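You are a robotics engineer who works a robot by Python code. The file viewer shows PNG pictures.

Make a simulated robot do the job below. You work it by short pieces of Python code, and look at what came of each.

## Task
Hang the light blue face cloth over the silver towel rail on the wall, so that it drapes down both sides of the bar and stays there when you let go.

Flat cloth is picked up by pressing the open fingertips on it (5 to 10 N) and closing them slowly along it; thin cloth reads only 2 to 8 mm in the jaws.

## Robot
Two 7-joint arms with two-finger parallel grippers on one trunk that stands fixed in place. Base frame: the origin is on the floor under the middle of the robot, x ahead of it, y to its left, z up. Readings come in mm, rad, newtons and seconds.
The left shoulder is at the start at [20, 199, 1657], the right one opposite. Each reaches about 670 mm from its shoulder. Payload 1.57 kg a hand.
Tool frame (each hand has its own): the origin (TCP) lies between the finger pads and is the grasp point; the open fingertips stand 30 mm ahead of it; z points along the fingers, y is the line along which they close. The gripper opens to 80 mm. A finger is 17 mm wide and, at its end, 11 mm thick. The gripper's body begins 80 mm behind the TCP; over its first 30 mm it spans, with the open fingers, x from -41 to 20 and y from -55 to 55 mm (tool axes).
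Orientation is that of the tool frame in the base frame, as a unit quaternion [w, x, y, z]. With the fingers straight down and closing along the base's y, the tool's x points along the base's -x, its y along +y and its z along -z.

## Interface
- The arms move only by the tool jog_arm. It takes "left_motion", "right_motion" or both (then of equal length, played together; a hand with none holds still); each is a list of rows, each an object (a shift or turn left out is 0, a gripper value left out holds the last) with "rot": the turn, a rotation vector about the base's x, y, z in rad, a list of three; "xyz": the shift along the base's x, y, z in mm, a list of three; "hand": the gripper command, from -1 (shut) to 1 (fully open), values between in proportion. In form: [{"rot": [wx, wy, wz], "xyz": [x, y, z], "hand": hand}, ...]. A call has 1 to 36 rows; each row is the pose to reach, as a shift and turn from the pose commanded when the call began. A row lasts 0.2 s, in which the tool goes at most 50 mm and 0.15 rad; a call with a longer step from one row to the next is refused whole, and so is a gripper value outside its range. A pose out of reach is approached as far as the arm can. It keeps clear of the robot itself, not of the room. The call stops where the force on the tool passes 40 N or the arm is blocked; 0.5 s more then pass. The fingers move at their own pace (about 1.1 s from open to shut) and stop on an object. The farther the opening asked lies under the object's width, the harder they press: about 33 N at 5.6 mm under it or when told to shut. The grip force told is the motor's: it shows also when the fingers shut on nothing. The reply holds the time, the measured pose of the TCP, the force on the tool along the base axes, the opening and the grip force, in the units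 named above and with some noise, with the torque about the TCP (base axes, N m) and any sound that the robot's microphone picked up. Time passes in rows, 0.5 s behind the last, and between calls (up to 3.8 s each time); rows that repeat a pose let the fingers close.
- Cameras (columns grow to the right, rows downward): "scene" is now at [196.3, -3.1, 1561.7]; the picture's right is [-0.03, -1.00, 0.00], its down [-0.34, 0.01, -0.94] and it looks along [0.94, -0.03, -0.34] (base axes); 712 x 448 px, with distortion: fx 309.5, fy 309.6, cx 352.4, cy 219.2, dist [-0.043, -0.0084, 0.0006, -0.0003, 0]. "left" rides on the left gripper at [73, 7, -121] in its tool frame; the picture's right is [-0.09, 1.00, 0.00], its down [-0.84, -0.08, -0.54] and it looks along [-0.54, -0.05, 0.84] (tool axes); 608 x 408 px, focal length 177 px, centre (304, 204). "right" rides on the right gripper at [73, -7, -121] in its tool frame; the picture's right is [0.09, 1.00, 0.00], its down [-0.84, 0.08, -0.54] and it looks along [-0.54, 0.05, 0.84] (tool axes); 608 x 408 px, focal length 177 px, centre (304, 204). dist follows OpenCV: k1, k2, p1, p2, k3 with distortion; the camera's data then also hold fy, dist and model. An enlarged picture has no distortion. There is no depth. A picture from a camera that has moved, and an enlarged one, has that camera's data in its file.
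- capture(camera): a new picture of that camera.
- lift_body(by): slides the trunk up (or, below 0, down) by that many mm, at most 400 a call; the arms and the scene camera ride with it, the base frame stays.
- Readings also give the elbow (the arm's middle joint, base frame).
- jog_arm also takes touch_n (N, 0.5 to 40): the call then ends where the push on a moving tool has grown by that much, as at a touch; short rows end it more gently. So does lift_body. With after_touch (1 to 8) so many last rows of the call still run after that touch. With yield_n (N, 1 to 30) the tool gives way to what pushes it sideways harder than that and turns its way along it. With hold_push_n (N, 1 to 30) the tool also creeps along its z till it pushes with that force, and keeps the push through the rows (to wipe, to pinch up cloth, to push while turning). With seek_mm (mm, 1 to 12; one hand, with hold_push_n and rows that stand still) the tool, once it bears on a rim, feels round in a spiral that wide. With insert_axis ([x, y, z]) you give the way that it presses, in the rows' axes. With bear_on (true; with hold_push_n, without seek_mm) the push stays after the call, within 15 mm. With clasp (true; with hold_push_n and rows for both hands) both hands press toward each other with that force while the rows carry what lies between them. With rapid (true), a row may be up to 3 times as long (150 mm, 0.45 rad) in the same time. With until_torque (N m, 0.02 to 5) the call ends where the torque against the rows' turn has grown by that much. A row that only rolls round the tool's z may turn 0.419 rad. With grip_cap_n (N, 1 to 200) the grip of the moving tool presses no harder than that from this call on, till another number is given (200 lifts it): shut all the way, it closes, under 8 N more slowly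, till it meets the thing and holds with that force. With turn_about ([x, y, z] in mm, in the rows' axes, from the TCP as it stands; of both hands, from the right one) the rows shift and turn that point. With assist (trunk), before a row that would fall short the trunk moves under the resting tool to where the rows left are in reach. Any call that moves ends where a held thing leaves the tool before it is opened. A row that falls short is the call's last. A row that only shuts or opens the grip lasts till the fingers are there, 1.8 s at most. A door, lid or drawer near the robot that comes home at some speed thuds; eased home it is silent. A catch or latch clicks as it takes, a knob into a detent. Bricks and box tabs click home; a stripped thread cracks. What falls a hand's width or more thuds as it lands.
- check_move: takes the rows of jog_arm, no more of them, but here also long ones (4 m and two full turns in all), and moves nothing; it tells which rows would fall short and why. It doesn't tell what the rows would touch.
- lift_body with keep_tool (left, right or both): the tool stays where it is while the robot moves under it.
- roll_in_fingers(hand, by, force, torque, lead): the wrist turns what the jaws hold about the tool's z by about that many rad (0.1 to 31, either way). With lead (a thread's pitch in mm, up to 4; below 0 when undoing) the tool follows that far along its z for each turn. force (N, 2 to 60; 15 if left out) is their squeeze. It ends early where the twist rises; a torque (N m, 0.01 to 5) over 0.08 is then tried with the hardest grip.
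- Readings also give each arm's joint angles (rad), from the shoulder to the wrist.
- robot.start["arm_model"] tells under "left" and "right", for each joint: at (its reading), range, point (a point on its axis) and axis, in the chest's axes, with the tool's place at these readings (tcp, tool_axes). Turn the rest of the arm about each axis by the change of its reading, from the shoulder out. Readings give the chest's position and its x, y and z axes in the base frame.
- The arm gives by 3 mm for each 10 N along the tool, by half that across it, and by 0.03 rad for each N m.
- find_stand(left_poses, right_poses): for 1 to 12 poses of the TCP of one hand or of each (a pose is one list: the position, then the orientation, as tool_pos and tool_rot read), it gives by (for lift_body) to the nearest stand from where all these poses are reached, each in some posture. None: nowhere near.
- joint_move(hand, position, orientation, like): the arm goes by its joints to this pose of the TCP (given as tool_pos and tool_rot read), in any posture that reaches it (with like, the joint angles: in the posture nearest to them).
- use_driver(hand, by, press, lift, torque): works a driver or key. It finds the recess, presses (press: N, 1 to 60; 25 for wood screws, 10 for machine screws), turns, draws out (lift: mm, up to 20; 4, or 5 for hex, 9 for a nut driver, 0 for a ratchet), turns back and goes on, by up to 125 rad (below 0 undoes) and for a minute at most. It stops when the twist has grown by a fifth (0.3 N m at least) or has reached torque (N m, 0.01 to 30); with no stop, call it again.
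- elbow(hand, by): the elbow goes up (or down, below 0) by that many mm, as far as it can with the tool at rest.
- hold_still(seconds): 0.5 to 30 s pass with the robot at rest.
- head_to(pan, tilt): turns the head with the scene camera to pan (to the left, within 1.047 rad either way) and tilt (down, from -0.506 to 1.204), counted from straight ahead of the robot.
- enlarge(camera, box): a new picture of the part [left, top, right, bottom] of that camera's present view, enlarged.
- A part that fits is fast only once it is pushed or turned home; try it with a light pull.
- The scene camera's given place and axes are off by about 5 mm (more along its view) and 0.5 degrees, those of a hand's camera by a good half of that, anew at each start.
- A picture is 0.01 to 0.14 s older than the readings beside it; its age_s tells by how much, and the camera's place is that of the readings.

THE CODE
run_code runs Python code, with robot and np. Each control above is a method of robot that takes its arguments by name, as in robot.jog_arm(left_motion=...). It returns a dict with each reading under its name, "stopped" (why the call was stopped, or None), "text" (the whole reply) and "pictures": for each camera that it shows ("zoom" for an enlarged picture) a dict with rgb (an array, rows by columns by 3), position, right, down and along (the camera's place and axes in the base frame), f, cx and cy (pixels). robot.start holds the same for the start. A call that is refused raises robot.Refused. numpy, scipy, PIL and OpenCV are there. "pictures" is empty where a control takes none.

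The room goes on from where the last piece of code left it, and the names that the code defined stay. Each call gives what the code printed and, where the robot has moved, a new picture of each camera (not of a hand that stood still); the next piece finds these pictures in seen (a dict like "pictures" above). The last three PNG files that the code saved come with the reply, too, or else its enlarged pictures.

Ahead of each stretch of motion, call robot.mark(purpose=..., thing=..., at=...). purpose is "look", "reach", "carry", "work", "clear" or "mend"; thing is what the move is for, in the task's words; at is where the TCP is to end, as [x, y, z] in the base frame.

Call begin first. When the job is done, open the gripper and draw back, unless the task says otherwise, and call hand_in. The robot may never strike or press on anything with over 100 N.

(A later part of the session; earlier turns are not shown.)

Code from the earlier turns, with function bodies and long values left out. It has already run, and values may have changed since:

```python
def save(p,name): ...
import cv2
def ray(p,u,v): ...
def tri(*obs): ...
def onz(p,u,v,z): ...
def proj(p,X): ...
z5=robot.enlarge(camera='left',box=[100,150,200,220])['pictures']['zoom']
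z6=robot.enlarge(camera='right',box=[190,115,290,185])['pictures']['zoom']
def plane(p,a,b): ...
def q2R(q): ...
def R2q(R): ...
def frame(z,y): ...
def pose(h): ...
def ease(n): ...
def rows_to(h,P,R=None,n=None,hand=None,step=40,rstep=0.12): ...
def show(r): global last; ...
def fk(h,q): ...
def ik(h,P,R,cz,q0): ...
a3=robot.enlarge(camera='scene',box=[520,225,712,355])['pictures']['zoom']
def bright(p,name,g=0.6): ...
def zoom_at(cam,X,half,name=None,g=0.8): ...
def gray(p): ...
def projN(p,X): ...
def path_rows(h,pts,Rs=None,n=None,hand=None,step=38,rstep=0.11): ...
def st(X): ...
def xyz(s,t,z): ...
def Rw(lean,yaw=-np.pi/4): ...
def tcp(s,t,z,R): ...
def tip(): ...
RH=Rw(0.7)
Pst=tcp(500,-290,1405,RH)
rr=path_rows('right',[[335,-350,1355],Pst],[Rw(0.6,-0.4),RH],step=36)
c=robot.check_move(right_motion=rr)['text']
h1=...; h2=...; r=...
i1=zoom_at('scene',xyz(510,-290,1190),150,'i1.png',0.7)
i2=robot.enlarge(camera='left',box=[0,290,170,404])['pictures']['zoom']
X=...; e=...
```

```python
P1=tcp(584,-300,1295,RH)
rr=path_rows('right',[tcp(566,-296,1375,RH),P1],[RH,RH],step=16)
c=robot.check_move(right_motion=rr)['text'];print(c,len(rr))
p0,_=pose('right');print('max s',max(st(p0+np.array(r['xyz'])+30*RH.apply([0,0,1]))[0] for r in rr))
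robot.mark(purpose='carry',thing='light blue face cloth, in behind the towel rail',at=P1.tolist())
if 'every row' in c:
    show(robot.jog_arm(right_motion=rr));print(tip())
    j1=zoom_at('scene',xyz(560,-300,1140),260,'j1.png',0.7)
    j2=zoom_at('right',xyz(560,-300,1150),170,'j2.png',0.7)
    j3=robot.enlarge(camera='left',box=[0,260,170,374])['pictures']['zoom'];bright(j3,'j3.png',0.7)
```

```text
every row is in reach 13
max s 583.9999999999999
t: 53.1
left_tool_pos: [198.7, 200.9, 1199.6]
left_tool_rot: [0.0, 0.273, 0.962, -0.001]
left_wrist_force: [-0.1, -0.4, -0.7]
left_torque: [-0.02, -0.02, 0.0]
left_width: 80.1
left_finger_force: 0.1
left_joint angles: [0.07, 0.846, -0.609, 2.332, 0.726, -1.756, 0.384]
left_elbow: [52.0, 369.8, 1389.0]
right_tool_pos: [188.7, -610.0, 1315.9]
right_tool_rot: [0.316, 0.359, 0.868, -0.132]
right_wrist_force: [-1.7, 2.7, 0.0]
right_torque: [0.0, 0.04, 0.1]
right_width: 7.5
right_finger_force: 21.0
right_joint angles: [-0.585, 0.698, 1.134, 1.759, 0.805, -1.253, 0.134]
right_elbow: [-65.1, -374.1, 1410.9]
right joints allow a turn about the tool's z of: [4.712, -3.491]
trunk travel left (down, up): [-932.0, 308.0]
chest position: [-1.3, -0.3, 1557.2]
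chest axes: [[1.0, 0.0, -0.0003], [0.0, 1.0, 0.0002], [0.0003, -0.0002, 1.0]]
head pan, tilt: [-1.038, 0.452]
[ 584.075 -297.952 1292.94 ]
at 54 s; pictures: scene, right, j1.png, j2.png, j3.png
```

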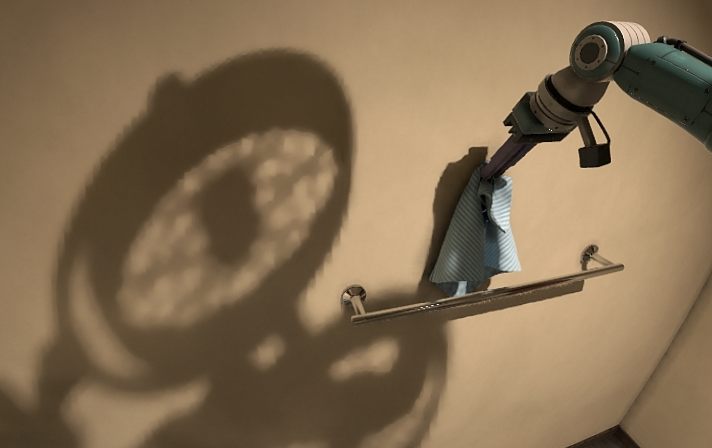

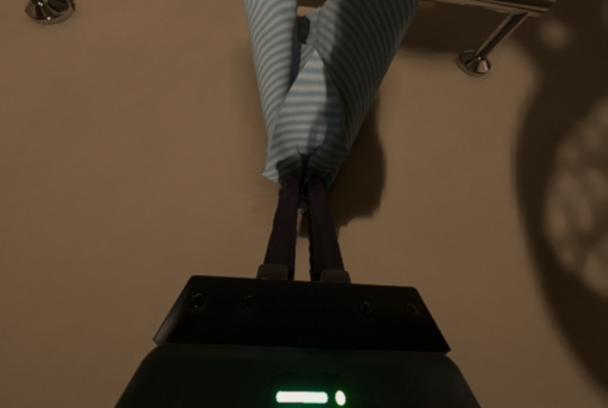

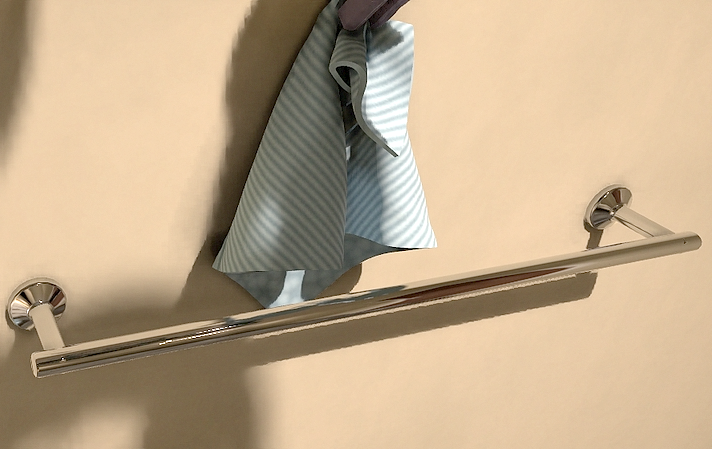

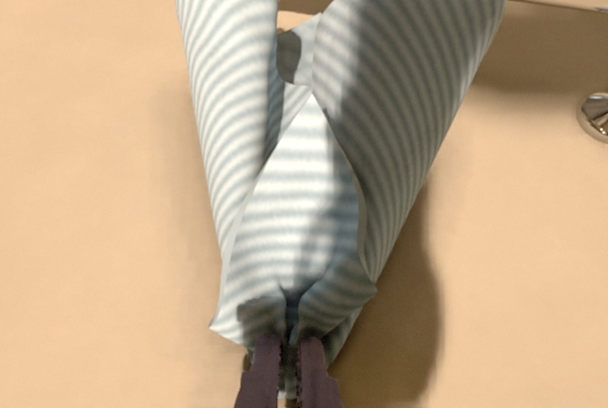

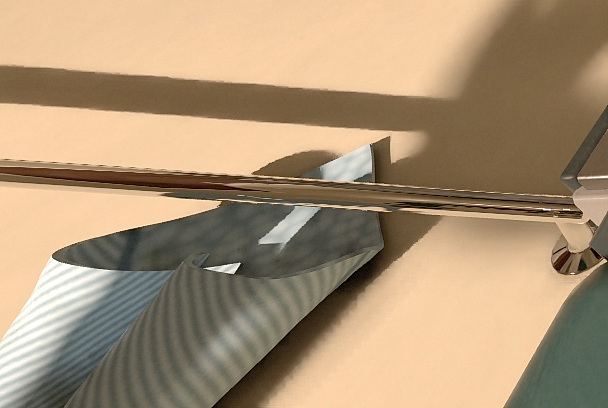

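```python
for nm,obs in [('right lobe',[(j1,437,246),(j3,52,257)]),('left lobe front',[(j1,342,268),(j3,183,264)]),('left far',[(j1,212,267),(j3,383,245)]),('small corner',[(j1,397,156),(j2,313,92)])]:
    X,e=tri(*obs);print(nm,st(X),np.round(e,1))
def curve_match(pa,ca,pb,cb):
    cb=np.array(cb,float);tt=np.linspace(0,len(cb)-1,200);cbb=np.c_[np.interp(tt,range(len(cb)),cb[:,0]),np.interp(tt,range(len(cb)),cb[:,1])]
    for uv in ca:
        res=[tri((pa,*uv),(pb,*w)) for w in cbb];er=np.array([r[1][0] for r in res])
        idx=[i for i in range(1,199) if er[i]<=er[i-1] and er[i]<=er[i+1] and er[i]<1.5] or [er.argmin()]
        print(uv,[(st(res[i][0]).round(),round(er[i],1)) for i in idx])
curve_match(j1,[(225,272),(250,271),(275,270),(300,270),(325,269)],j3,[(183,264),(215,273),(260,279),(290,276),(330,262),(383,245)])
curve_match(j1,[(425,248),(400,248),(375,241),(355,234)],j3,[(52,257),(70,265),(110,270),(170,271)])
```

```text
right lobe [ 529.34  -368.571 1124.962] [1.5 1.5]
left lobe front [ 520.588 -278.06  1127.752] [1.2 1.2]
left far [ 598.064 -220.299 1082.35 ] [2.1 2.1]
small corner [ 518.432 -298.3   1218.72 ] [0.2 0.2]
(225, 272) [(array([ 578., -218., 1093.]), np.float64(0.0))]
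(250, 271) [(array([ 548., -220., 1116.]), np.float64(0.0))]
(275, 270) [(array([ 529., -227., 1130.]), np.float64(0.1))]
(300, 270) [(array([ 522., -243., 1132.]), np.float64(0.0))]
(325, 269) [(array([ 521., -262., 1130.]), np.float64(0.1))]
(425, 248) [(array([ 525., -350., 1130.]), np.float64(0.0))]
(400, 248) [(array([ 529., -332., 1130.]), np.float64(0.0))]
(375, 241) [(array([ 550., -328., 1123.]), np.float64(0.0))]
(355, 234) [(array([ 570., -327., 1116.]), np.float64(1.2))]
at 54 s; pictures: none, as the robot has not moved
```

```python
R2=Rw(0.48)
P2=tcp(586,-385,1212,R2)
rr=path_rows('right',[tcp(585,-315,1255,Rw(0.56)),P2],[Rw(0.56),R2],step=12,rstep=0.05)
c=robot.check_move(right_motion=rr)['text'];print(c,len(rr))
robot.mark(purpose='carry',thing='light blue face cloth, in behind the towel rail',at=P2.tolist())
def views(t=-350,z=1100,pre='k'):
    a=zoom_at('scene',xyz(550,t,z),240,pre+'1.png',0.7)
    b=zoom_at('right',xyz(560,t,z+30),200,pre+'2.png',0.7)
    c=robot.enlarge(camera='left',box=[0,245,170,359])['pictures']['zoom'];bright(c,pre+'3.png',0.7)
    return a,b,c
if 'every row' in c:
    show(robot.jog_arm(right_motion=rr));print(tip())
    k1,k2,k3=views()
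```

```text
every row is in reach 13
t: 56.5
left_tool_pos: [198.6, 201.2, 1199.6]
left_tool_rot: [0.0, 0.273, 0.962, -0.001]
left_wrist_force: [0.3, -0.7, -0.4]
left_torque: [-0.01, 0.01, 0.0]
left_width: 80.1
left_finger_force: 0.0
left_joint angles: [0.07, 0.846, -0.609, 2.332, 0.726, -1.756, 0.384]
left_elbow: [52.0, 369.8, 1389.0]
right_tool_pos: [130.7, -677.0, 1237.6]
right_tool_rot: [0.22, 0.371, 0.898, -0.089]
right_wrist_force: [-2.8, 5.6, 0.0]
right_torque: [0.07, 0.04, 0.1]
right_width: 7.6
right_finger_force: 21.1
right_joint angles: [-0.473, 0.929, 1.042, 0.958, 1.007, -1.126, -0.333]
right_elbow: [-23.9, -402.3, 1442.1]
right joints allow a turn about the tool's z of: [4.363, -2.793]
trunk travel left (down, up): [-932.0, 308.0]
chest position: [-1.3, -0.2, 1557.2]
chest axes: [[1.0, 0.0, -0.0004], [0.0, 1.0, 0.0006], [0.0004, -0.0006, 1.0]]
head pan, tilt: [-1.038, 0.452]
[ 584.96  -386.165 1210.978]
at 57 s; pictures: scene, right, k1.png, k2.png, k3.png
```

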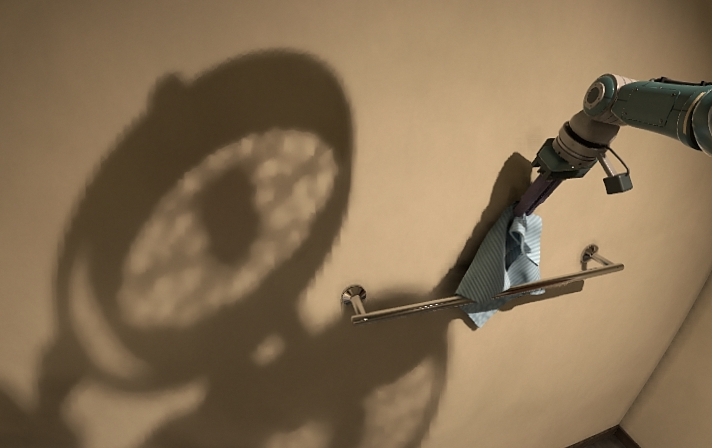

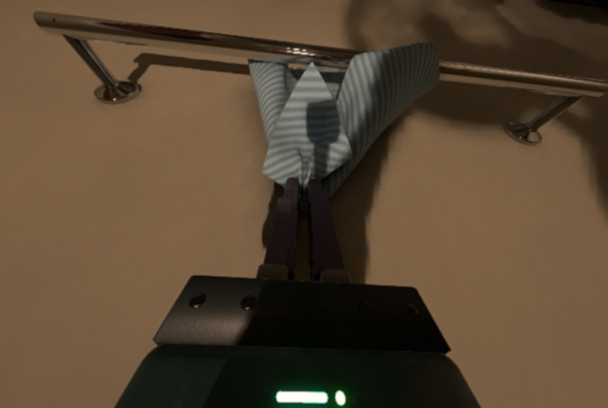

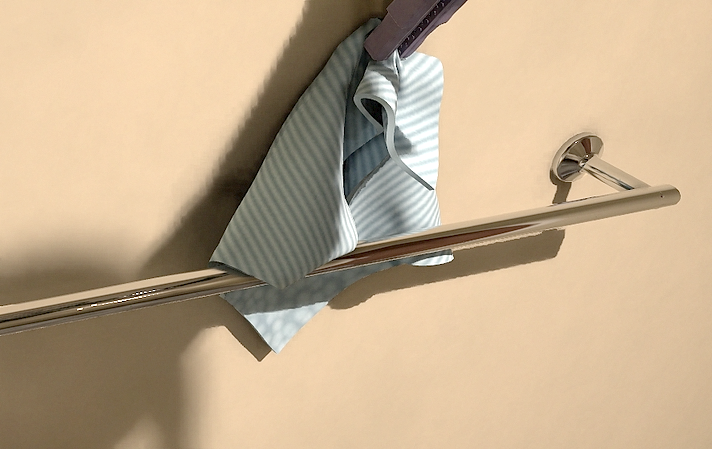

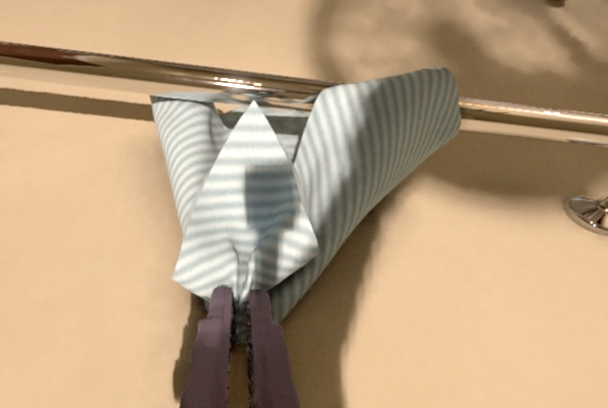

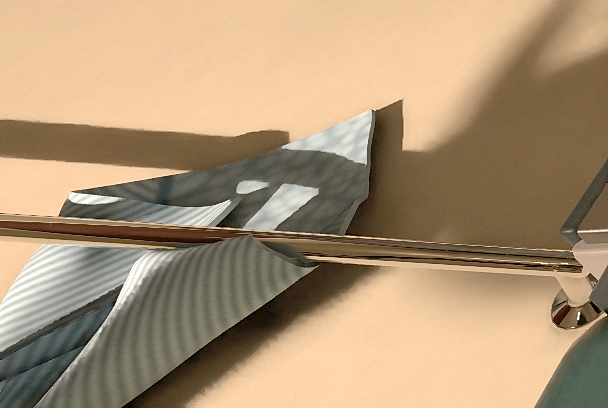

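```python
for nm,obs in [('left lobe',[(k1,280,289),(k2,443,67),(k3,250,235)]),('right lobe low',[(k1,412,265),(k3,240,198)]),('low corner',[(k1,276,352),(k3,374,110)])]:
    X,e=tri(*obs);print(nm,st(X),np.round(e,1))
P3=tcp(583,-396,1241,R2)
rr=rows_to('right',P3,R2,n=4)
c=robot.check_move(right_motion=rr)['text'];print(c,len(rr))
robot.mark(purpose='work',thing='light blue face cloth, its fold off the bar and into the gap',at=P3.tolist())
if 'every row' in c:
    show(robot.jog_arm(right_motion=rr));print(tip())
    k1,k2,k3=views()
```

```text
left lobe [ 509.666 -276.996 1081.627] [1.6 3.4 4.6]
right lobe low [ 577.233 -422.003 1020.721] [29.2 29.2]
low corner [ 593.506 -367.014  921.234] [0.9 0.9]
every row is in reach 4
t: 57.9
left_tool_pos: [198.6, 201.1, 1199.6]
left_tool_rot: [0.0, 0.273, 0.962, -0.001]
left_wrist_force: [0.1, -0.1, 0.0]
left_torque: [0.0, -0.02, -0.02]
left_width: 80.1
left_finger_force: 0.2
left_joint angles: [0.07, 0.846, -0.609, 2.332, 0.726, -1.756, 0.384]
left_elbow: [52.0, 369.8, 1389.0]
right_tool_pos: [122.2, -683.0, 1267.5]
right_tool_rot: [0.219, 0.375, 0.896, -0.093]
right_wrist_force: [-2.2, 3.9, -1.5]
right_torque: [0.03, 0.07, 0.08]
right_width: 7.6
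right_finger_force: 21.4
right_joint angles: [-0.539, 0.962, 1.141, 0.998, 1.012, -1.203, -0.316]
right_elbow: [-29.7, -409.1, 1451.9]
right joints allow a turn about the tool's z of: [4.363, -2.793]
trunk travel left (down, up): [-932.0, 308.0]
chest position: [-1.3, -0.2, 1557.2]
chest axes: [[1.0, 0.0, -0.0003], [0.0, 1.0, 0.0005], [0.0003, -0.0005, 1.0]]
head pan, tilt: [-1.038, 0.452]
[ 583.227 -396.72  1240.896]
at 58 s; pictures: scene, right, k1.png, k2.png, k3.png
```

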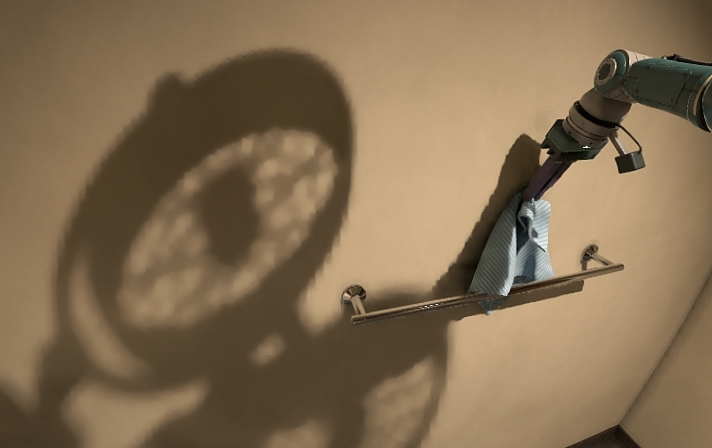

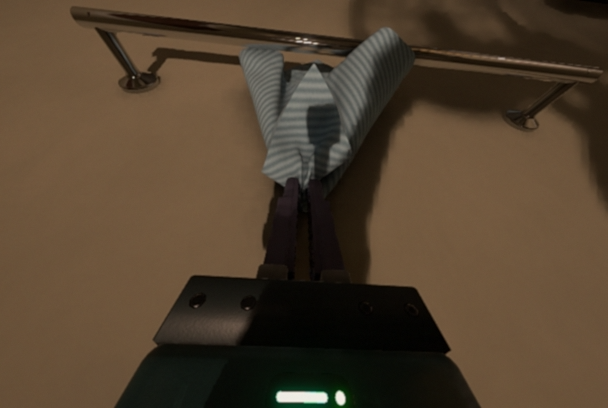

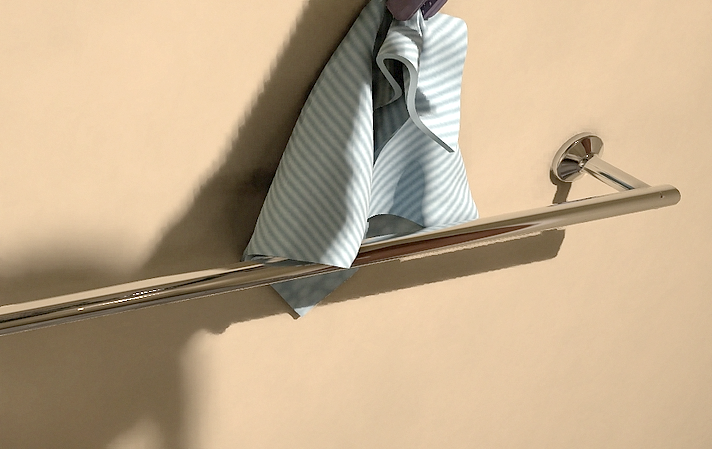

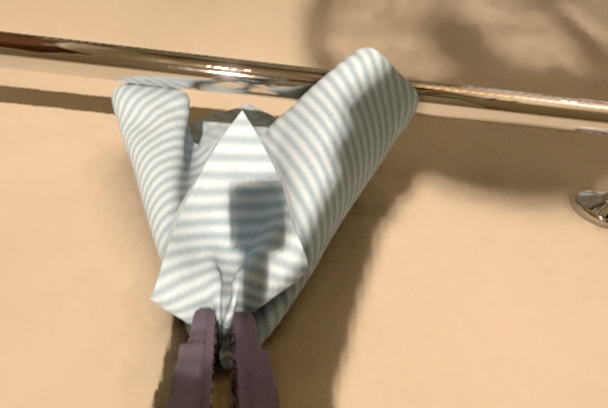

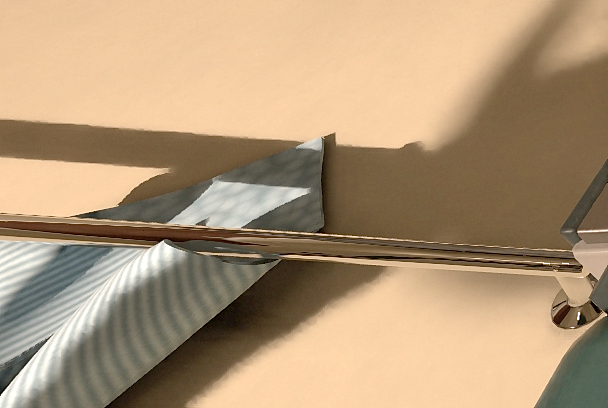

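```python
R4=Rw(0.58,-np.pi/4-0.3)
P4=tcp(583,-290,1236,R4)
rr=path_rows('right',[tcp(583,-345,1246,Rw(0.53,-np.pi/4-0.15)),P4],[Rw(0.53,-np.pi/4-0.15),R4],step=12,rstep=0.05)
c=robot.check_move(right_motion=rr)['text'];print(c,len(rr))
robot.mark(purpose='work',thing='light blue face cloth, its fold off the bar and into the gap',at=P4.tolist())
if 'every row' in c:
    show(robot.jog_arm(right_motion=rr));print(tip())
    k1,k2,k3=views(-310)
```

```text
every row is in reach 12
t: 61.1
left_tool_pos: [198.6, 201.0, 1199.6]
left_tool_rot: [0.0, 0.273, 0.962, -0.001]
left_wrist_force: [0.1, 0.5, 0.3]
left_torque: [0.03, 0.03, -0.02]
left_width: 80.1
left_finger_force: 0.1
left_joint angles: [0.07, 0.846, -0.609, 2.332, 0.728, -1.758, 0.384]
left_elbow: [52.0, 369.8, 1389.0]
right_tool_pos: [199.6, -603.2, 1263.2]
right_tool_rot: [0.245, 0.493, 0.822, -0.147]
right_wrist_force: [-3.1, 1.1, -0.1]
right_torque: [0.03, 0.05, 0.14]
right_width: 7.5
right_finger_force: 20.8
right_joint angles: [-0.469, 0.764, 0.841, 1.665, 0.56, -1.302, 0.583]
right_elbow: [-36.1, -379.7, 1406.7]
right joints allow a turn about the tool's z of: [4.538, -4.014]
trunk travel left (down, up): [-932.0, 308.0]
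chest position: [-1.3, -0.3, 1556.9]
chest axes: [[1.0, 0.0, -0.0004], [0.0, 1.0, 0.0004], [0.0004, -0.0004, 1.0]]
head pan, tilt: [-1.038, 0.452]
[ 583.38  -290.168 1238.096]
at 61 s; pictures: scene, right, k1.png, k2.png, k3.png
```

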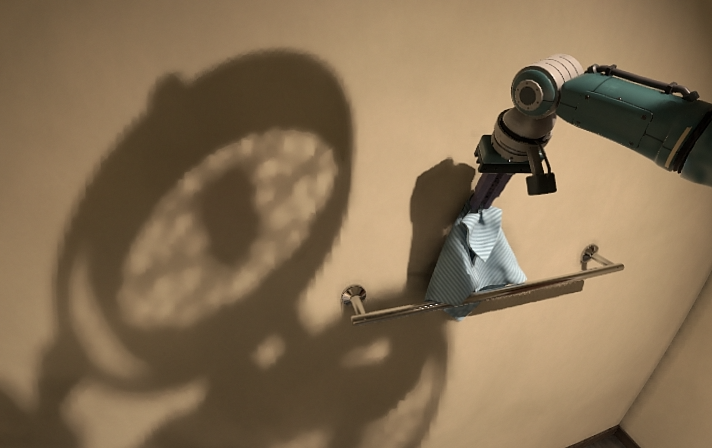

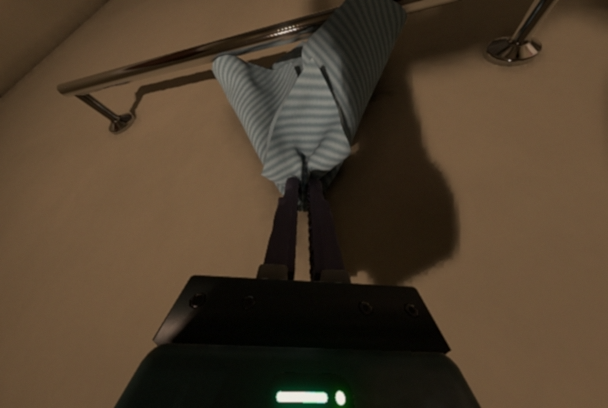

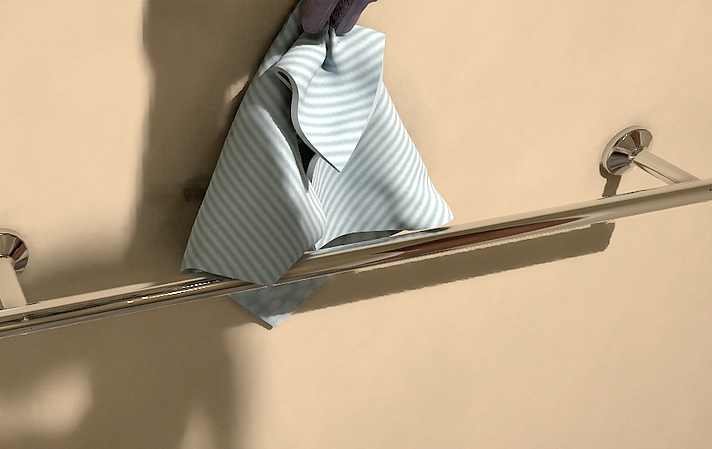

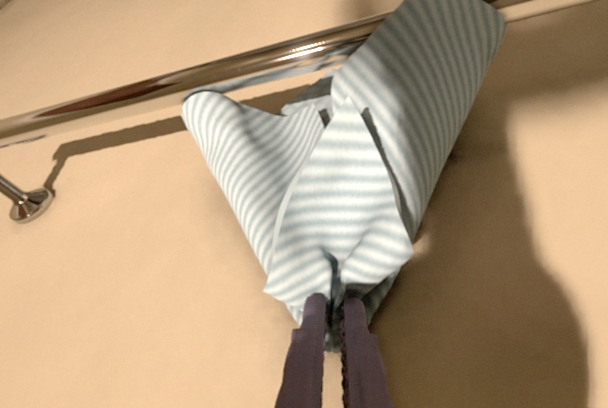

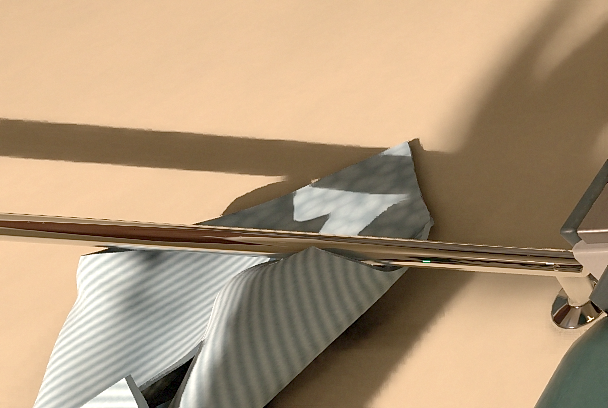

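```python
for nm,obs in [('left lobe',[(k1,272,286),(k3,313,248)]),('left lobe out',[(k1,181,271),(k3,404,270)]),('right lobe',[(k1,454,219),(k2,190,95),(k3,80,256)]),('low corner',[(k1,274,327),(k3,409,142)]),('small corner',[(k1,341,171),(k2,348,96),(k3,130,376)])]:
    X,e=tri(*obs);print(nm,st(X),np.round(e,1))
m1=zoom_at('scene',xyz(550,-285,1110),130,'m1.png',0.7)
m2=robot.enlarge(camera='right',box=[190,0,430,160])['pictures']['zoom'];bright(m2,'m2.png',0.7)
m3=zoom_at('scene',xyz(570,-290,1230),130,'m3.png',0.7)
```

```text
left lobe [ 518.701 -239.234 1080.346] [0.7 0.7]
left lobe out [ 548.362 -187.389 1079.578] [0.7 0.7]
right lobe [ 533.562 -393.06  1091.855] [3.3 3.9 4.1]
low corner [ 600.355 -314.709  947.972] [0.8 0.8]
small corner [ 521.592 -275.045 1162.142] [2.2 1.6 2.3]
at 61 s; pictures: m1.png, m2.png, m3.png
```

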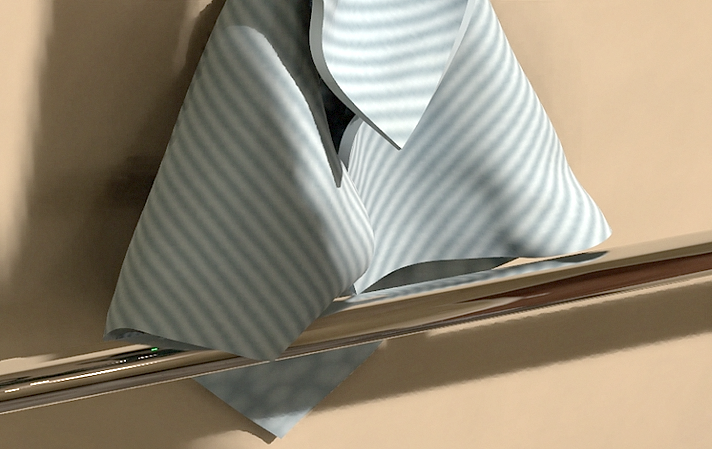

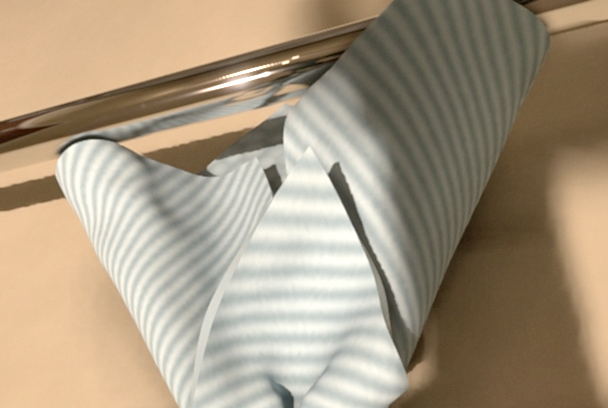

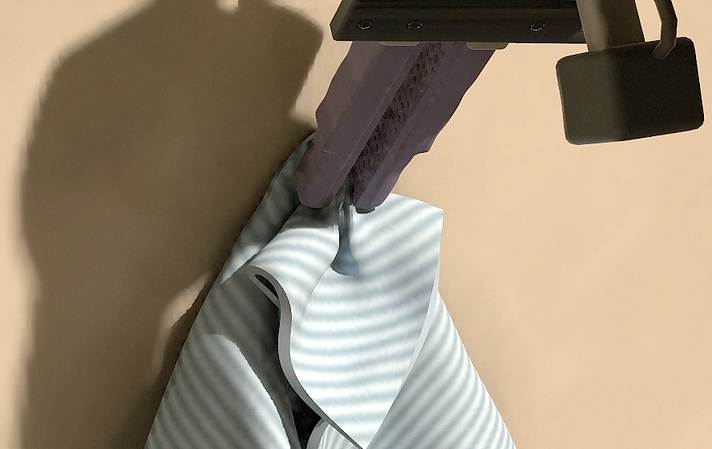

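```python
Y=-np.pi/4
Ra,Rb,R5=Rw(0.6,Y-0.33),Rw(0.68,Y-0.4),Rw(0.76,Y-0.45)
P5=tcp(578,-432,1130,R5)
rr=path_rows('right',[tcp(582,-345,1224,Ra),tcp(581,-402,1180,Rb),P5],[Ra,Rb,R5],step=15,rstep=0.05)
c=robot.check_move(right_motion=rr)['text'];print(c,len(rr))
robot.mark(purpose='carry',thing='light blue face cloth, down behind the towel rail',at=P5.tolist())
if 'every row' in c:
    show(robot.jog_arm(right_motion=rr));print(tip())
    k1,k2,k3=views(-400,1040)
```

```text
every row is in reach 16
t: 65.0
left_tool_pos: [198.9, 200.8, 1199.6]
left_tool_rot: [0.0, 0.273, 0.962, -0.001]
left_wrist_force: [0.3, -0.1, -0.2]
left_torque: [0.05, 0.01, -0.02]
left_width: 80.1
left_finger_force: 0.0
left_joint angles: [0.07, 0.846, -0.609, 2.332, 0.728, -1.758, 0.384]
left_elbow: [52.0, 369.8, 1389.0]
right_tool_pos: [96.8, -695.2, 1152.2]
right_tool_rot: [0.306, 0.538, 0.756, -0.215]
right_wrist_force: [0.1, 0.2, -1.3]
right_torque: [0.08, 0.04, 0.12]
right_width: 8.0
right_finger_force: 21.0
right_joint angles: [-0.354, 0.689, 0.857, 0.853, 0.595, -0.501, 0.227]
right_elbow: [-22.5, -366.2, 1387.0]
right joints allow a turn about the tool's z of: [4.363, -6.283]
trunk travel left (down, up): [-932.0, 308.0]
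chest position: [-1.2, -0.4, 1556.9]
chest axes: [[1.0, 0.0, 0.0], [0.0, 1.0, 0.0001], [0.0, -0.0001, 1.0]]
head pan, tilt: [-1.038, 0.452]
[ 578.801 -432.098 1130.585]
at 66 s; pictures: scene, right, k1.png, k2.png, k3.png
```

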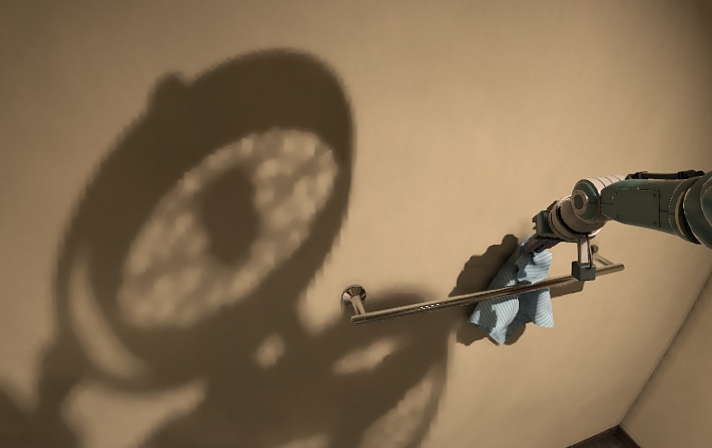

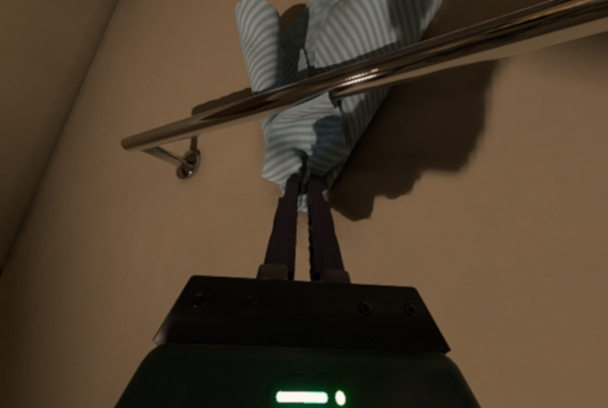

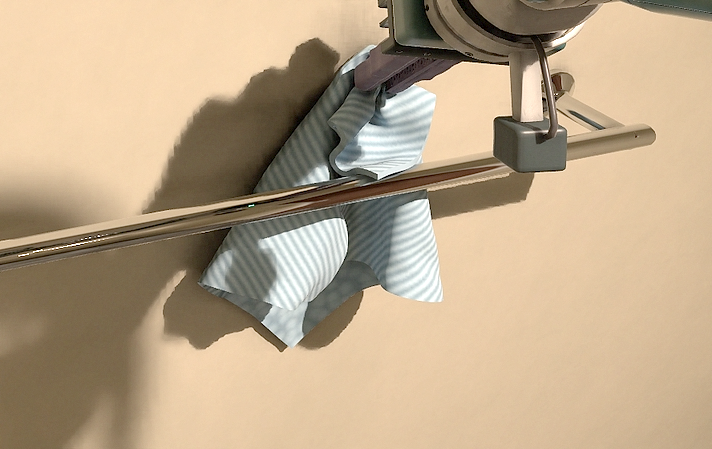

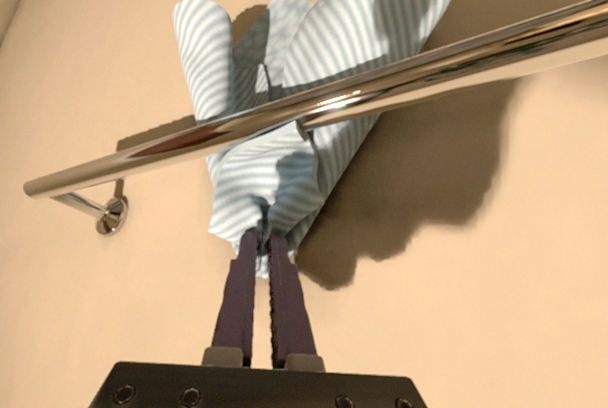

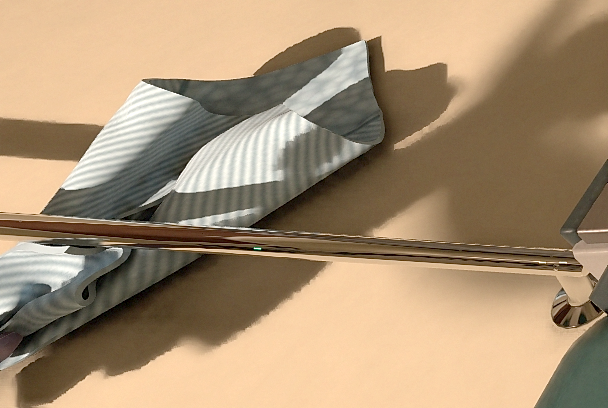

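```python
for nm,obs in [('left far',[(k1,199,283),(k3,383,141)]),('right lobe',[(k1,443,302),(k3,143,80)]),('low corner',[(k1,291,347),(k3,364,40)])]:
    X,e=tri(*obs);print(nm,st(X),np.round(e,1))
g=np.linspace(0,276,60);A,B=np.meshgrid(g,g);al=(A+B)/np.sqrt(2)-98;la=np.maximum(0,np.abs(A-B)/np.sqrt(2)-33);re=np.hypot(al,la)
print('mass quantiles of distance from pinch',np.percentile(re,[35,50,65]))
Ra,Rb,R6=Rw(0.78,Y-0.36),Rw(0.82,Y-0.2),Rw(0.86,Y-0.08)
P6=tcp(478,-405,1130,R6)
rr=path_rows('right',[tcp(556,-424,1172,Ra),tcp(507,-413,1172,Rb),P6],[Ra,Rb,R6],step=16,rstep=0.06)
c=robot.check_move(right_motion=rr)['text'];print(c,len(rr))
robot.mark(purpose='carry',thing='light blue face cloth, over the towel rail',at=P6.tolist())
if 'every row' in c:
    show(robot.jog_arm(right_motion=rr));print(tip())
    k1,k2,k3=views(-400,1040)
```

```text
left far [ 587.106 -326.122  956.481] [0.3 0.3]
right lobe [ 523.959 -501.636  953.268] [1.8 1.8]
low corner [ 597.477 -450.378  839.078] [1.8 1.8]
mass quantiles of distance from pinch [ 87.238 122.826 153.394]
every row is in reach 12
t: 70.3
left_tool_pos: [198.9, 200.7, 1199.6]
left_tool_rot: [0.0, 0.273, 0.962, -0.001]
left_wrist_force: [0.3, 0.4, 0.7]
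left_torque: [0.0, 0.01, -0.02]
left_width: 80.1
left_finger_force: 0.1
left_joint angles: [0.072, 0.848, -0.607, 2.334, 0.73, -1.759, 0.386]
left_elbow: [53.5, 366.3, 1386.9]
right_tool_pos: [38.2, -607.1, 1148.2]
right_tool_rot: [0.378, 0.382, 0.825, -0.176]
right_wrist_force: [-0.5, -0.3, 0.2]
right_torque: [0.01, 0.01, -0.08]
right_width: 7.9
right_finger_force: 20.7
right_joint angles: [-0.853, 0.387, 0.867, 1.26, 1.634, -0.293, -0.785]
right_elbow: [-128.9, -309.3, 1402.0]
right joints allow a turn about the tool's z of: [4.712, -2.094]
trunk travel left (down, up): [-932.0, 308.0]
chest position: [0.2, -0.5, 1556.1]
chest axes: [[1.0, 0.0, 0.0], [0.0, 1.0, 0.0], [0.0, 0.0, 1.0]]
head pan, tilt: [-1.038, 0.452]
[ 478.952 -404.181 1128.627]
at 71 s; pictures: scene, right, k1.png, k2.png, k3.png
```

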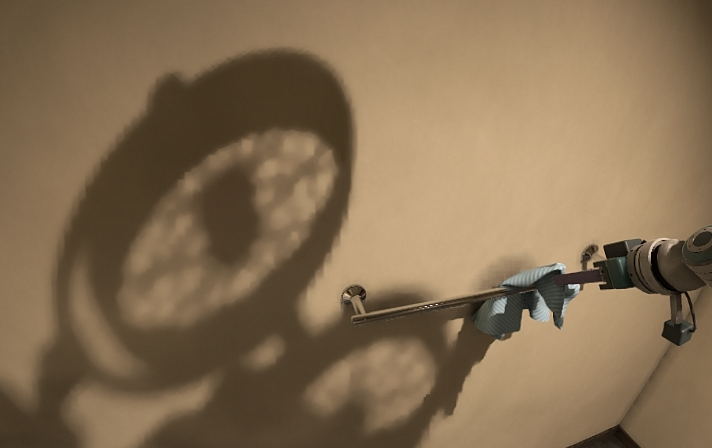

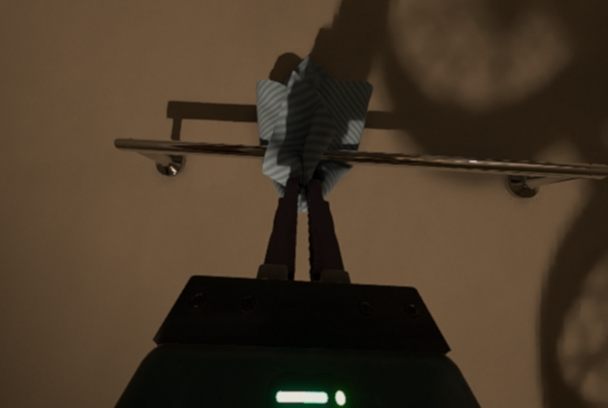

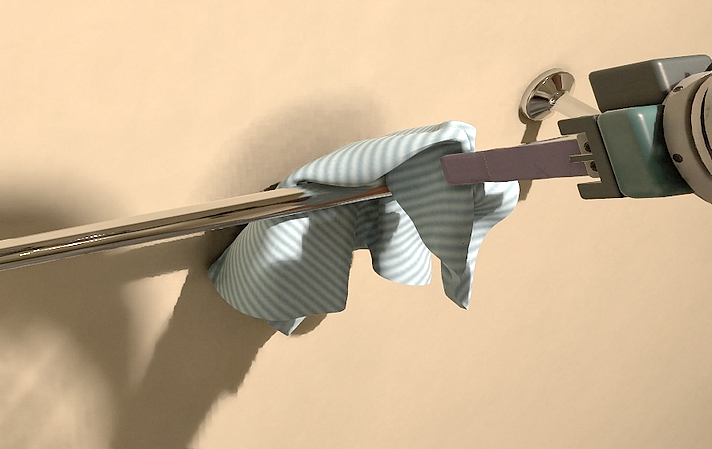

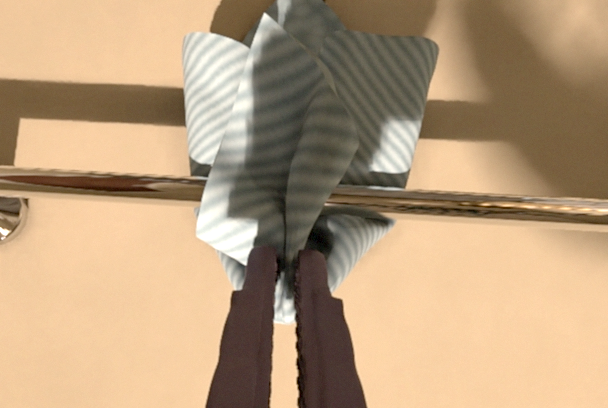

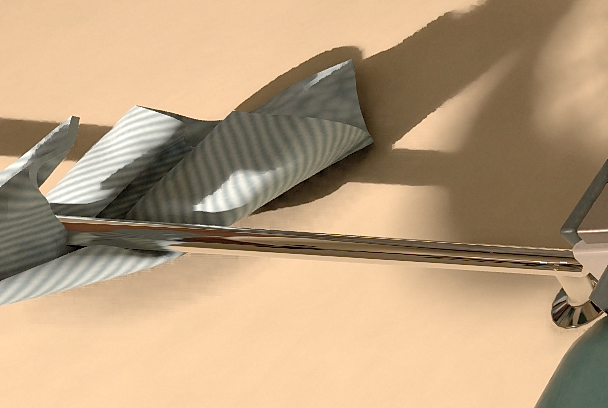

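```python
for nm,obs in [('left far',[(k1,208,271),(k3,373,143)]),('left lobe',[(k1,344,310),(k3,235,111)]),('right lobe',[(k1,430,284),(k3,137,106)]),('low corner',[(k1,288,335),(k3,352,59)]),('small',[(k1,467,309),(k3,78,117)])]:
    X,e=tri(*obs);print(nm,st(X),np.round(e,1))
p,_=pose('right')
robot.mark(purpose='carry',thing='light blue face cloth, down the front of the towel rail',at=(p-[0,0,120]).tolist())
show(robot.lift_body(by=-120));print(tip())
k1=zoom_at('scene',xyz(530,-400,1020),240,'k1.png',0.7)
k2=zoom_at('right',xyz(530,-405,990),160,'k2.png',0.7)
k3=robot.enlarge(camera='left',box=[0,290,170,404])['pictures']['zoom'];bright(k3,'k3.png',0.7)
```

```text
left far [ 599.639 -343.636  952.523] [0.6 0.6]
left lobe [ 516.607 -395.534  979.551] [1.1 1.1]
right lobe [ 523.044 -478.483  978.167] [1. 1.]
low corner [ 586.136 -429.162  871.638] [1. 1.]
small [ 463.731 -431.848 1024.551] [0.3 0.3]
t: 72.7
left_tool_pos: [198.4, 200.6, 1082.4]
left_tool_rot: [0.0, 0.273, 0.962, -0.001]
left_wrist_force: [0.1, -0.1, -0.1]
left_torque: [-0.02, 0.03, -0.01]
left_width: 80.1
left_finger_force: 0.1
left_joint angles: [0.07, 0.848, -0.606, 2.334, 0.73, -1.758, 0.384]
left_elbow: [54.1, 368.6, 1269.8]
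right_tool_pos: [38.6, -607.9, 1029.6]
right_tool_rot: [0.378, 0.382, 0.825, -0.177]
right_wrist_force: [0.0, -0.3, 0.0]
right_torque: [0.0, -0.04, -0.09]
right_width: 7.9
right_finger_force: 20.9
right_joint angles: [-0.843, 0.384, 0.874, 1.251, 1.637, -0.298, -0.801]
right_elbow: [-127.0, -307.4, 1281.6]
trunk travel left (down, up): [-812.0, 428.0]
chest position: [0.2, 0.4, 1437.2]
chest axes: [[1.0, 0.0, 0.0], [0.0, 1.0, -0.0001], [0.0, 0.0001, 1.0]]
head pan, tilt: [-1.038, 0.452]
[ 479.811 -404.514 1010.045]
at 73 s; pictures: scene, right, left, k1.png, k2.png, k3.png
```

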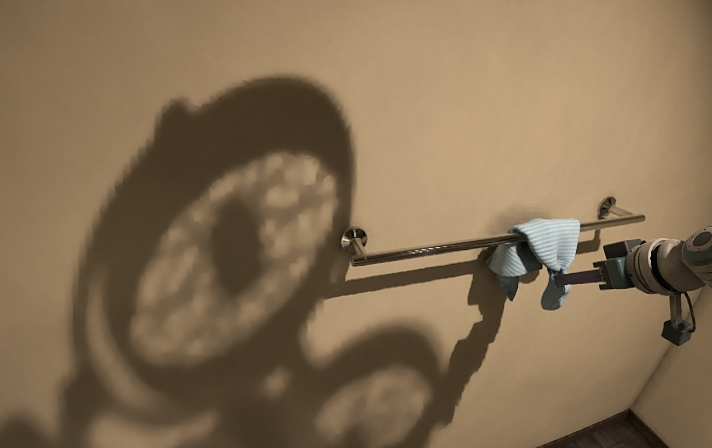

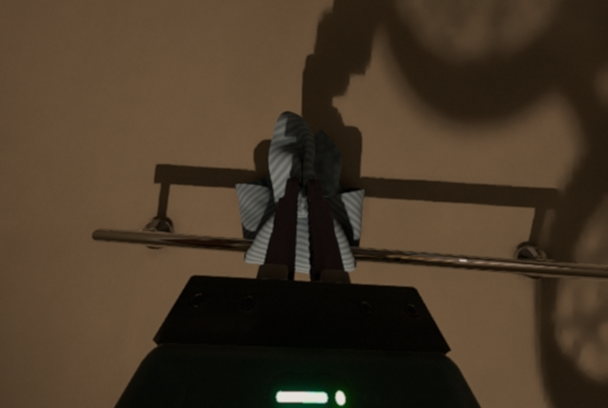

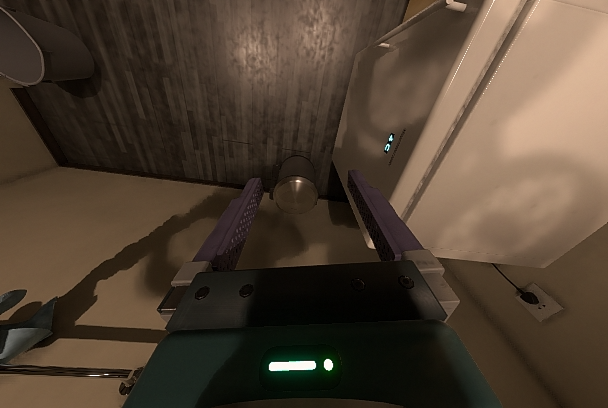

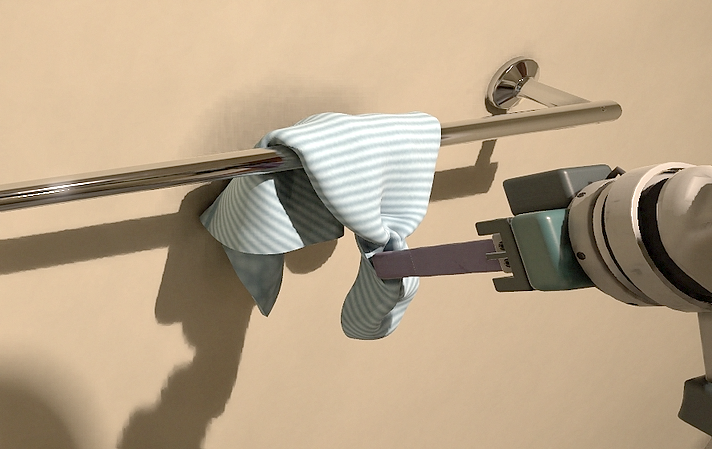

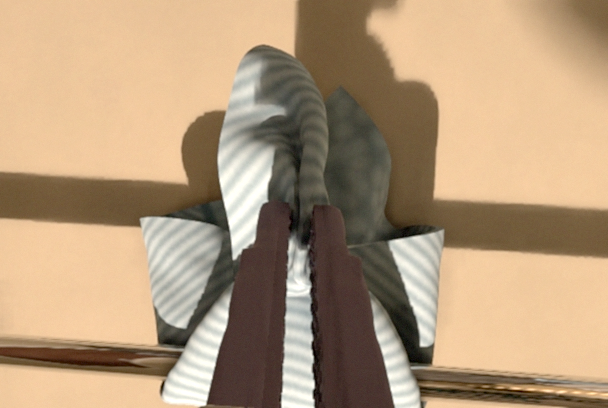

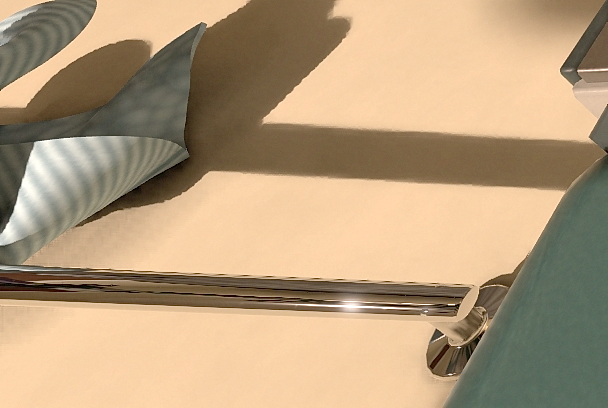

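```python
for nm,obs in [('left far',[(k1,200,218),(k3,188,157)]),('left lobe',[(k1,303,246),(k3,33,141)]),('low corner',[(k1,266,316),(k3,203,24),(k2,341,87)]),('small',[(k1,352,338),(k2,262,45)])]:
    X,e=tri(*obs);print(nm,st(X),np.round(e,1))
for L in (100,110,120,130): print(L,(re<L).mean())
```

```text
left far [ 599.4   -346.877  983.281] [1.5 1.5]
left lobe [ 520.302 -373.638 1005.245] [2.7 2.7]
low corner [ 551.151 -390.332  908.956] [1.5 2.4 1. ]
small [ 508.287 -432.08   915.526] [0. 0.]
100 0.4011111111111111
110 0.44333333333333336
120 0.48638888888888887
130 0.5325
at 73 s; pictures: none, as the robot has not moved
```

```python
P7=tcp(497,-405,986,R6)
rr=rows_to('right',P7,R6,n=4)
c=robot.check_move(right_motion=rr)['text'];print(c)
if 'every row' in c:
    robot.mark(purpose='carry',thing='light blue face cloth, down the front of the towel rail',at=P7.tolist())
    r=robot.jog_arm(right_motion=rr);last=r;print(r['stopped'],tip(),r['right_wrist_force'],r['right_width'])
    P8=tcp(400,-370,1000,R6)
    rr=[{'hand':float(h)} for h in np.linspace(-0.7,0.5,6)]+rows_to('right',P8,None,n=7,hand=1.0)
    c=robot.check_move(right_motion=rr)['text'];print(c)
    if 'every row' in c:
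        robot.mark(purpose='clear',thing='light blue face cloth',at=P8.tolist())
        show(robot.jog_arm(right_motion=rr));print(tip())
k1=zoom_at('scene',xyz(530,-400,1000),240,'k1.png',0.7)
k2=zoom_at('right',xyz(530,-405,980),220,'k2.png',0.7)
k3=robot.enlarge(camera='left',box=[0,270,190,398])['pictures']['zoom'];bright(k3,'k3.png',0.7)
```

```text
every row is in reach
None [ 495.781 -404.746  985.427] [0.5, -0.4, 1.1] 7.9
every row is in reach
t: 88.5
left_tool_pos: [198.6, 200.4, 1082.3]
left_tool_rot: [0.0, 0.273, 0.962, -0.001]
left_wrist_force: [-0.5, 0.7, -0.1]
left_torque: [0.02, 0.01, 0.0]
left_width: 80.1
left_finger_force: 0.0
left_joint angles: [0.07, 0.848, -0.606, 2.334, 0.73, -1.759, 0.384]
left_elbow: [53.5, 369.6, 1269.1]
right_tool_pos: [6.4, -527.5, 1018.8]
right_tool_rot: [0.378, 0.379, 0.826, -0.176]
right_wrist_force: [0.7, -0.4, 0.3]
right_torque: [0.0, -0.01, -0.03]
right_width: 80.0
right_finger_force: 0.1
right_joint angles: [-0.96, 0.087, 0.846, 1.531, 1.655, -0.232, -0.922]
right_elbow: [-164.0, -240.2, 1287.0]
right joints allow a turn about the tool's z of: [4.887, -2.094]
trunk travel left (down, up): [-812.0, 428.0]
chest position: [0.2, 0.4, 1436.7]
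chest axes: [[1.0, 0.0, 0.0], [0.0, 1.0, 0.0], [0.0, 0.0, 1.0]]
head pan, tilt: [-1.038, 0.452]
[ 400.192 -370.303  999.234]
at 88 s; pictures: scene, right, k1.png, k2.png, k3.png
```

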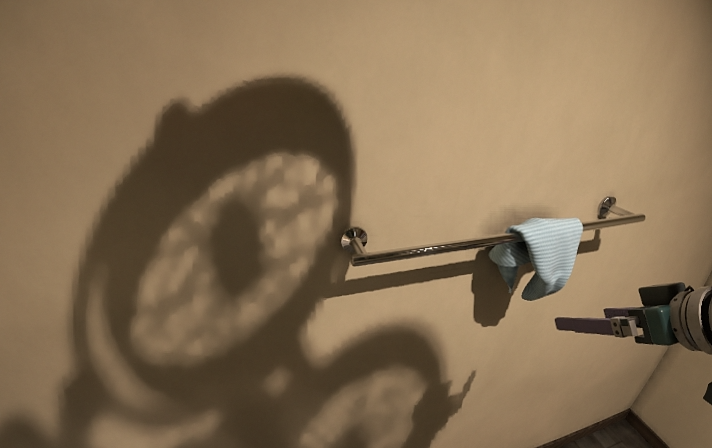

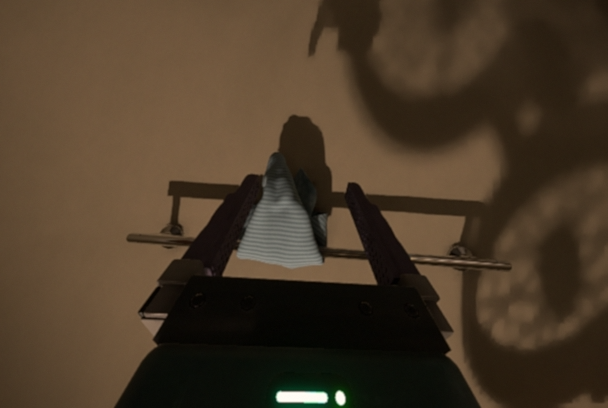

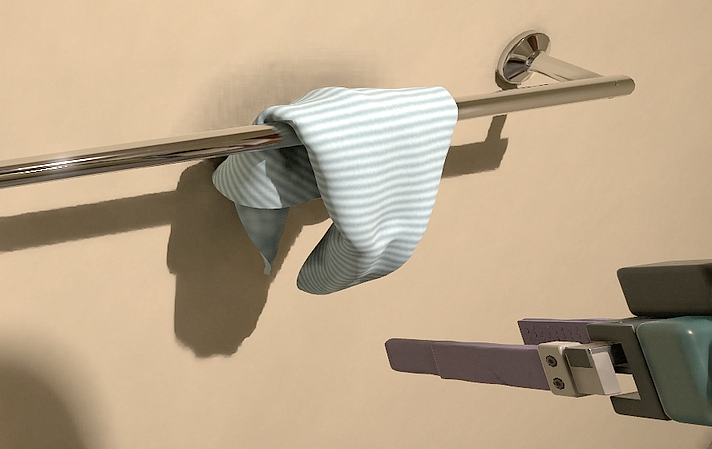

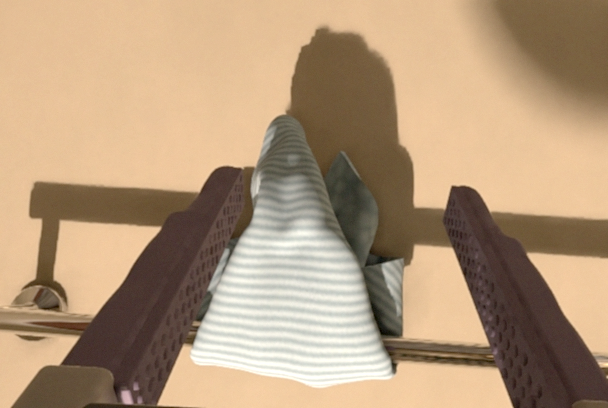

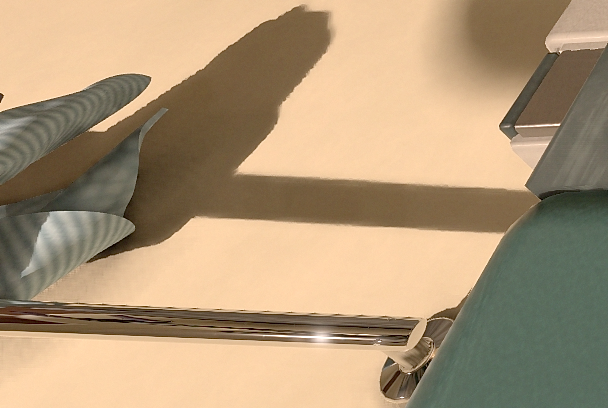

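```python
for nm,obs in [('back tip',[(k1,266,275),(k3,164,108),(k2,342,151)]),('front tip',[(k1,300,288),(k3,150,77),(k2,284,115)])]:
    X,e=tri(*obs);print(nm,st(X),np.round(e,1))
r=robot.hold_still(seconds=6);last=r
n1=zoom_at('scene',xyz(530,-400,1000),240,'n1.png',0.7)
n2=zoom_at('right',xyz(530,-405,980),220,'n2.png',0.7)
n3=zoom_at('left',[505,-97,250],350,'n3.png',0.7)
print('lid centre expected at',proj(n3,[507,-97,392]))
ga,gb=[cv2.cvtColor(np.asarray(p['rgb']).astype(np.uint8),cv2.COLOR_RGB2GRAY) for p in (k1,n1)]
pts=np.array([[[266,270]],[[303,288]],[[215,178]],[[440,90]],[[523,57]]],np.float32)
q,_,_=cv2.calcOpticalFlowPyrLK(ga,gb,pts,None);print((q-pts).reshape(-1,2))
```

```text
back tip [ 553.97  -383.823  928.429] [2.3 3.  1.1]
front tip [ 563.67  -434.743  897.06 ] [2.5 2.9 1.1]
lid centre expected at [299.869 271.238]
[[ 0.008 -0.16 ]
 [ 0.007 -0.064]
 [ 0.005 -0.124]
 [ 0.073 -0.148]
 [ 0.023 -0.065]]
at 94 s; pictures: scene, n1.png, n2.png, n3.png
```

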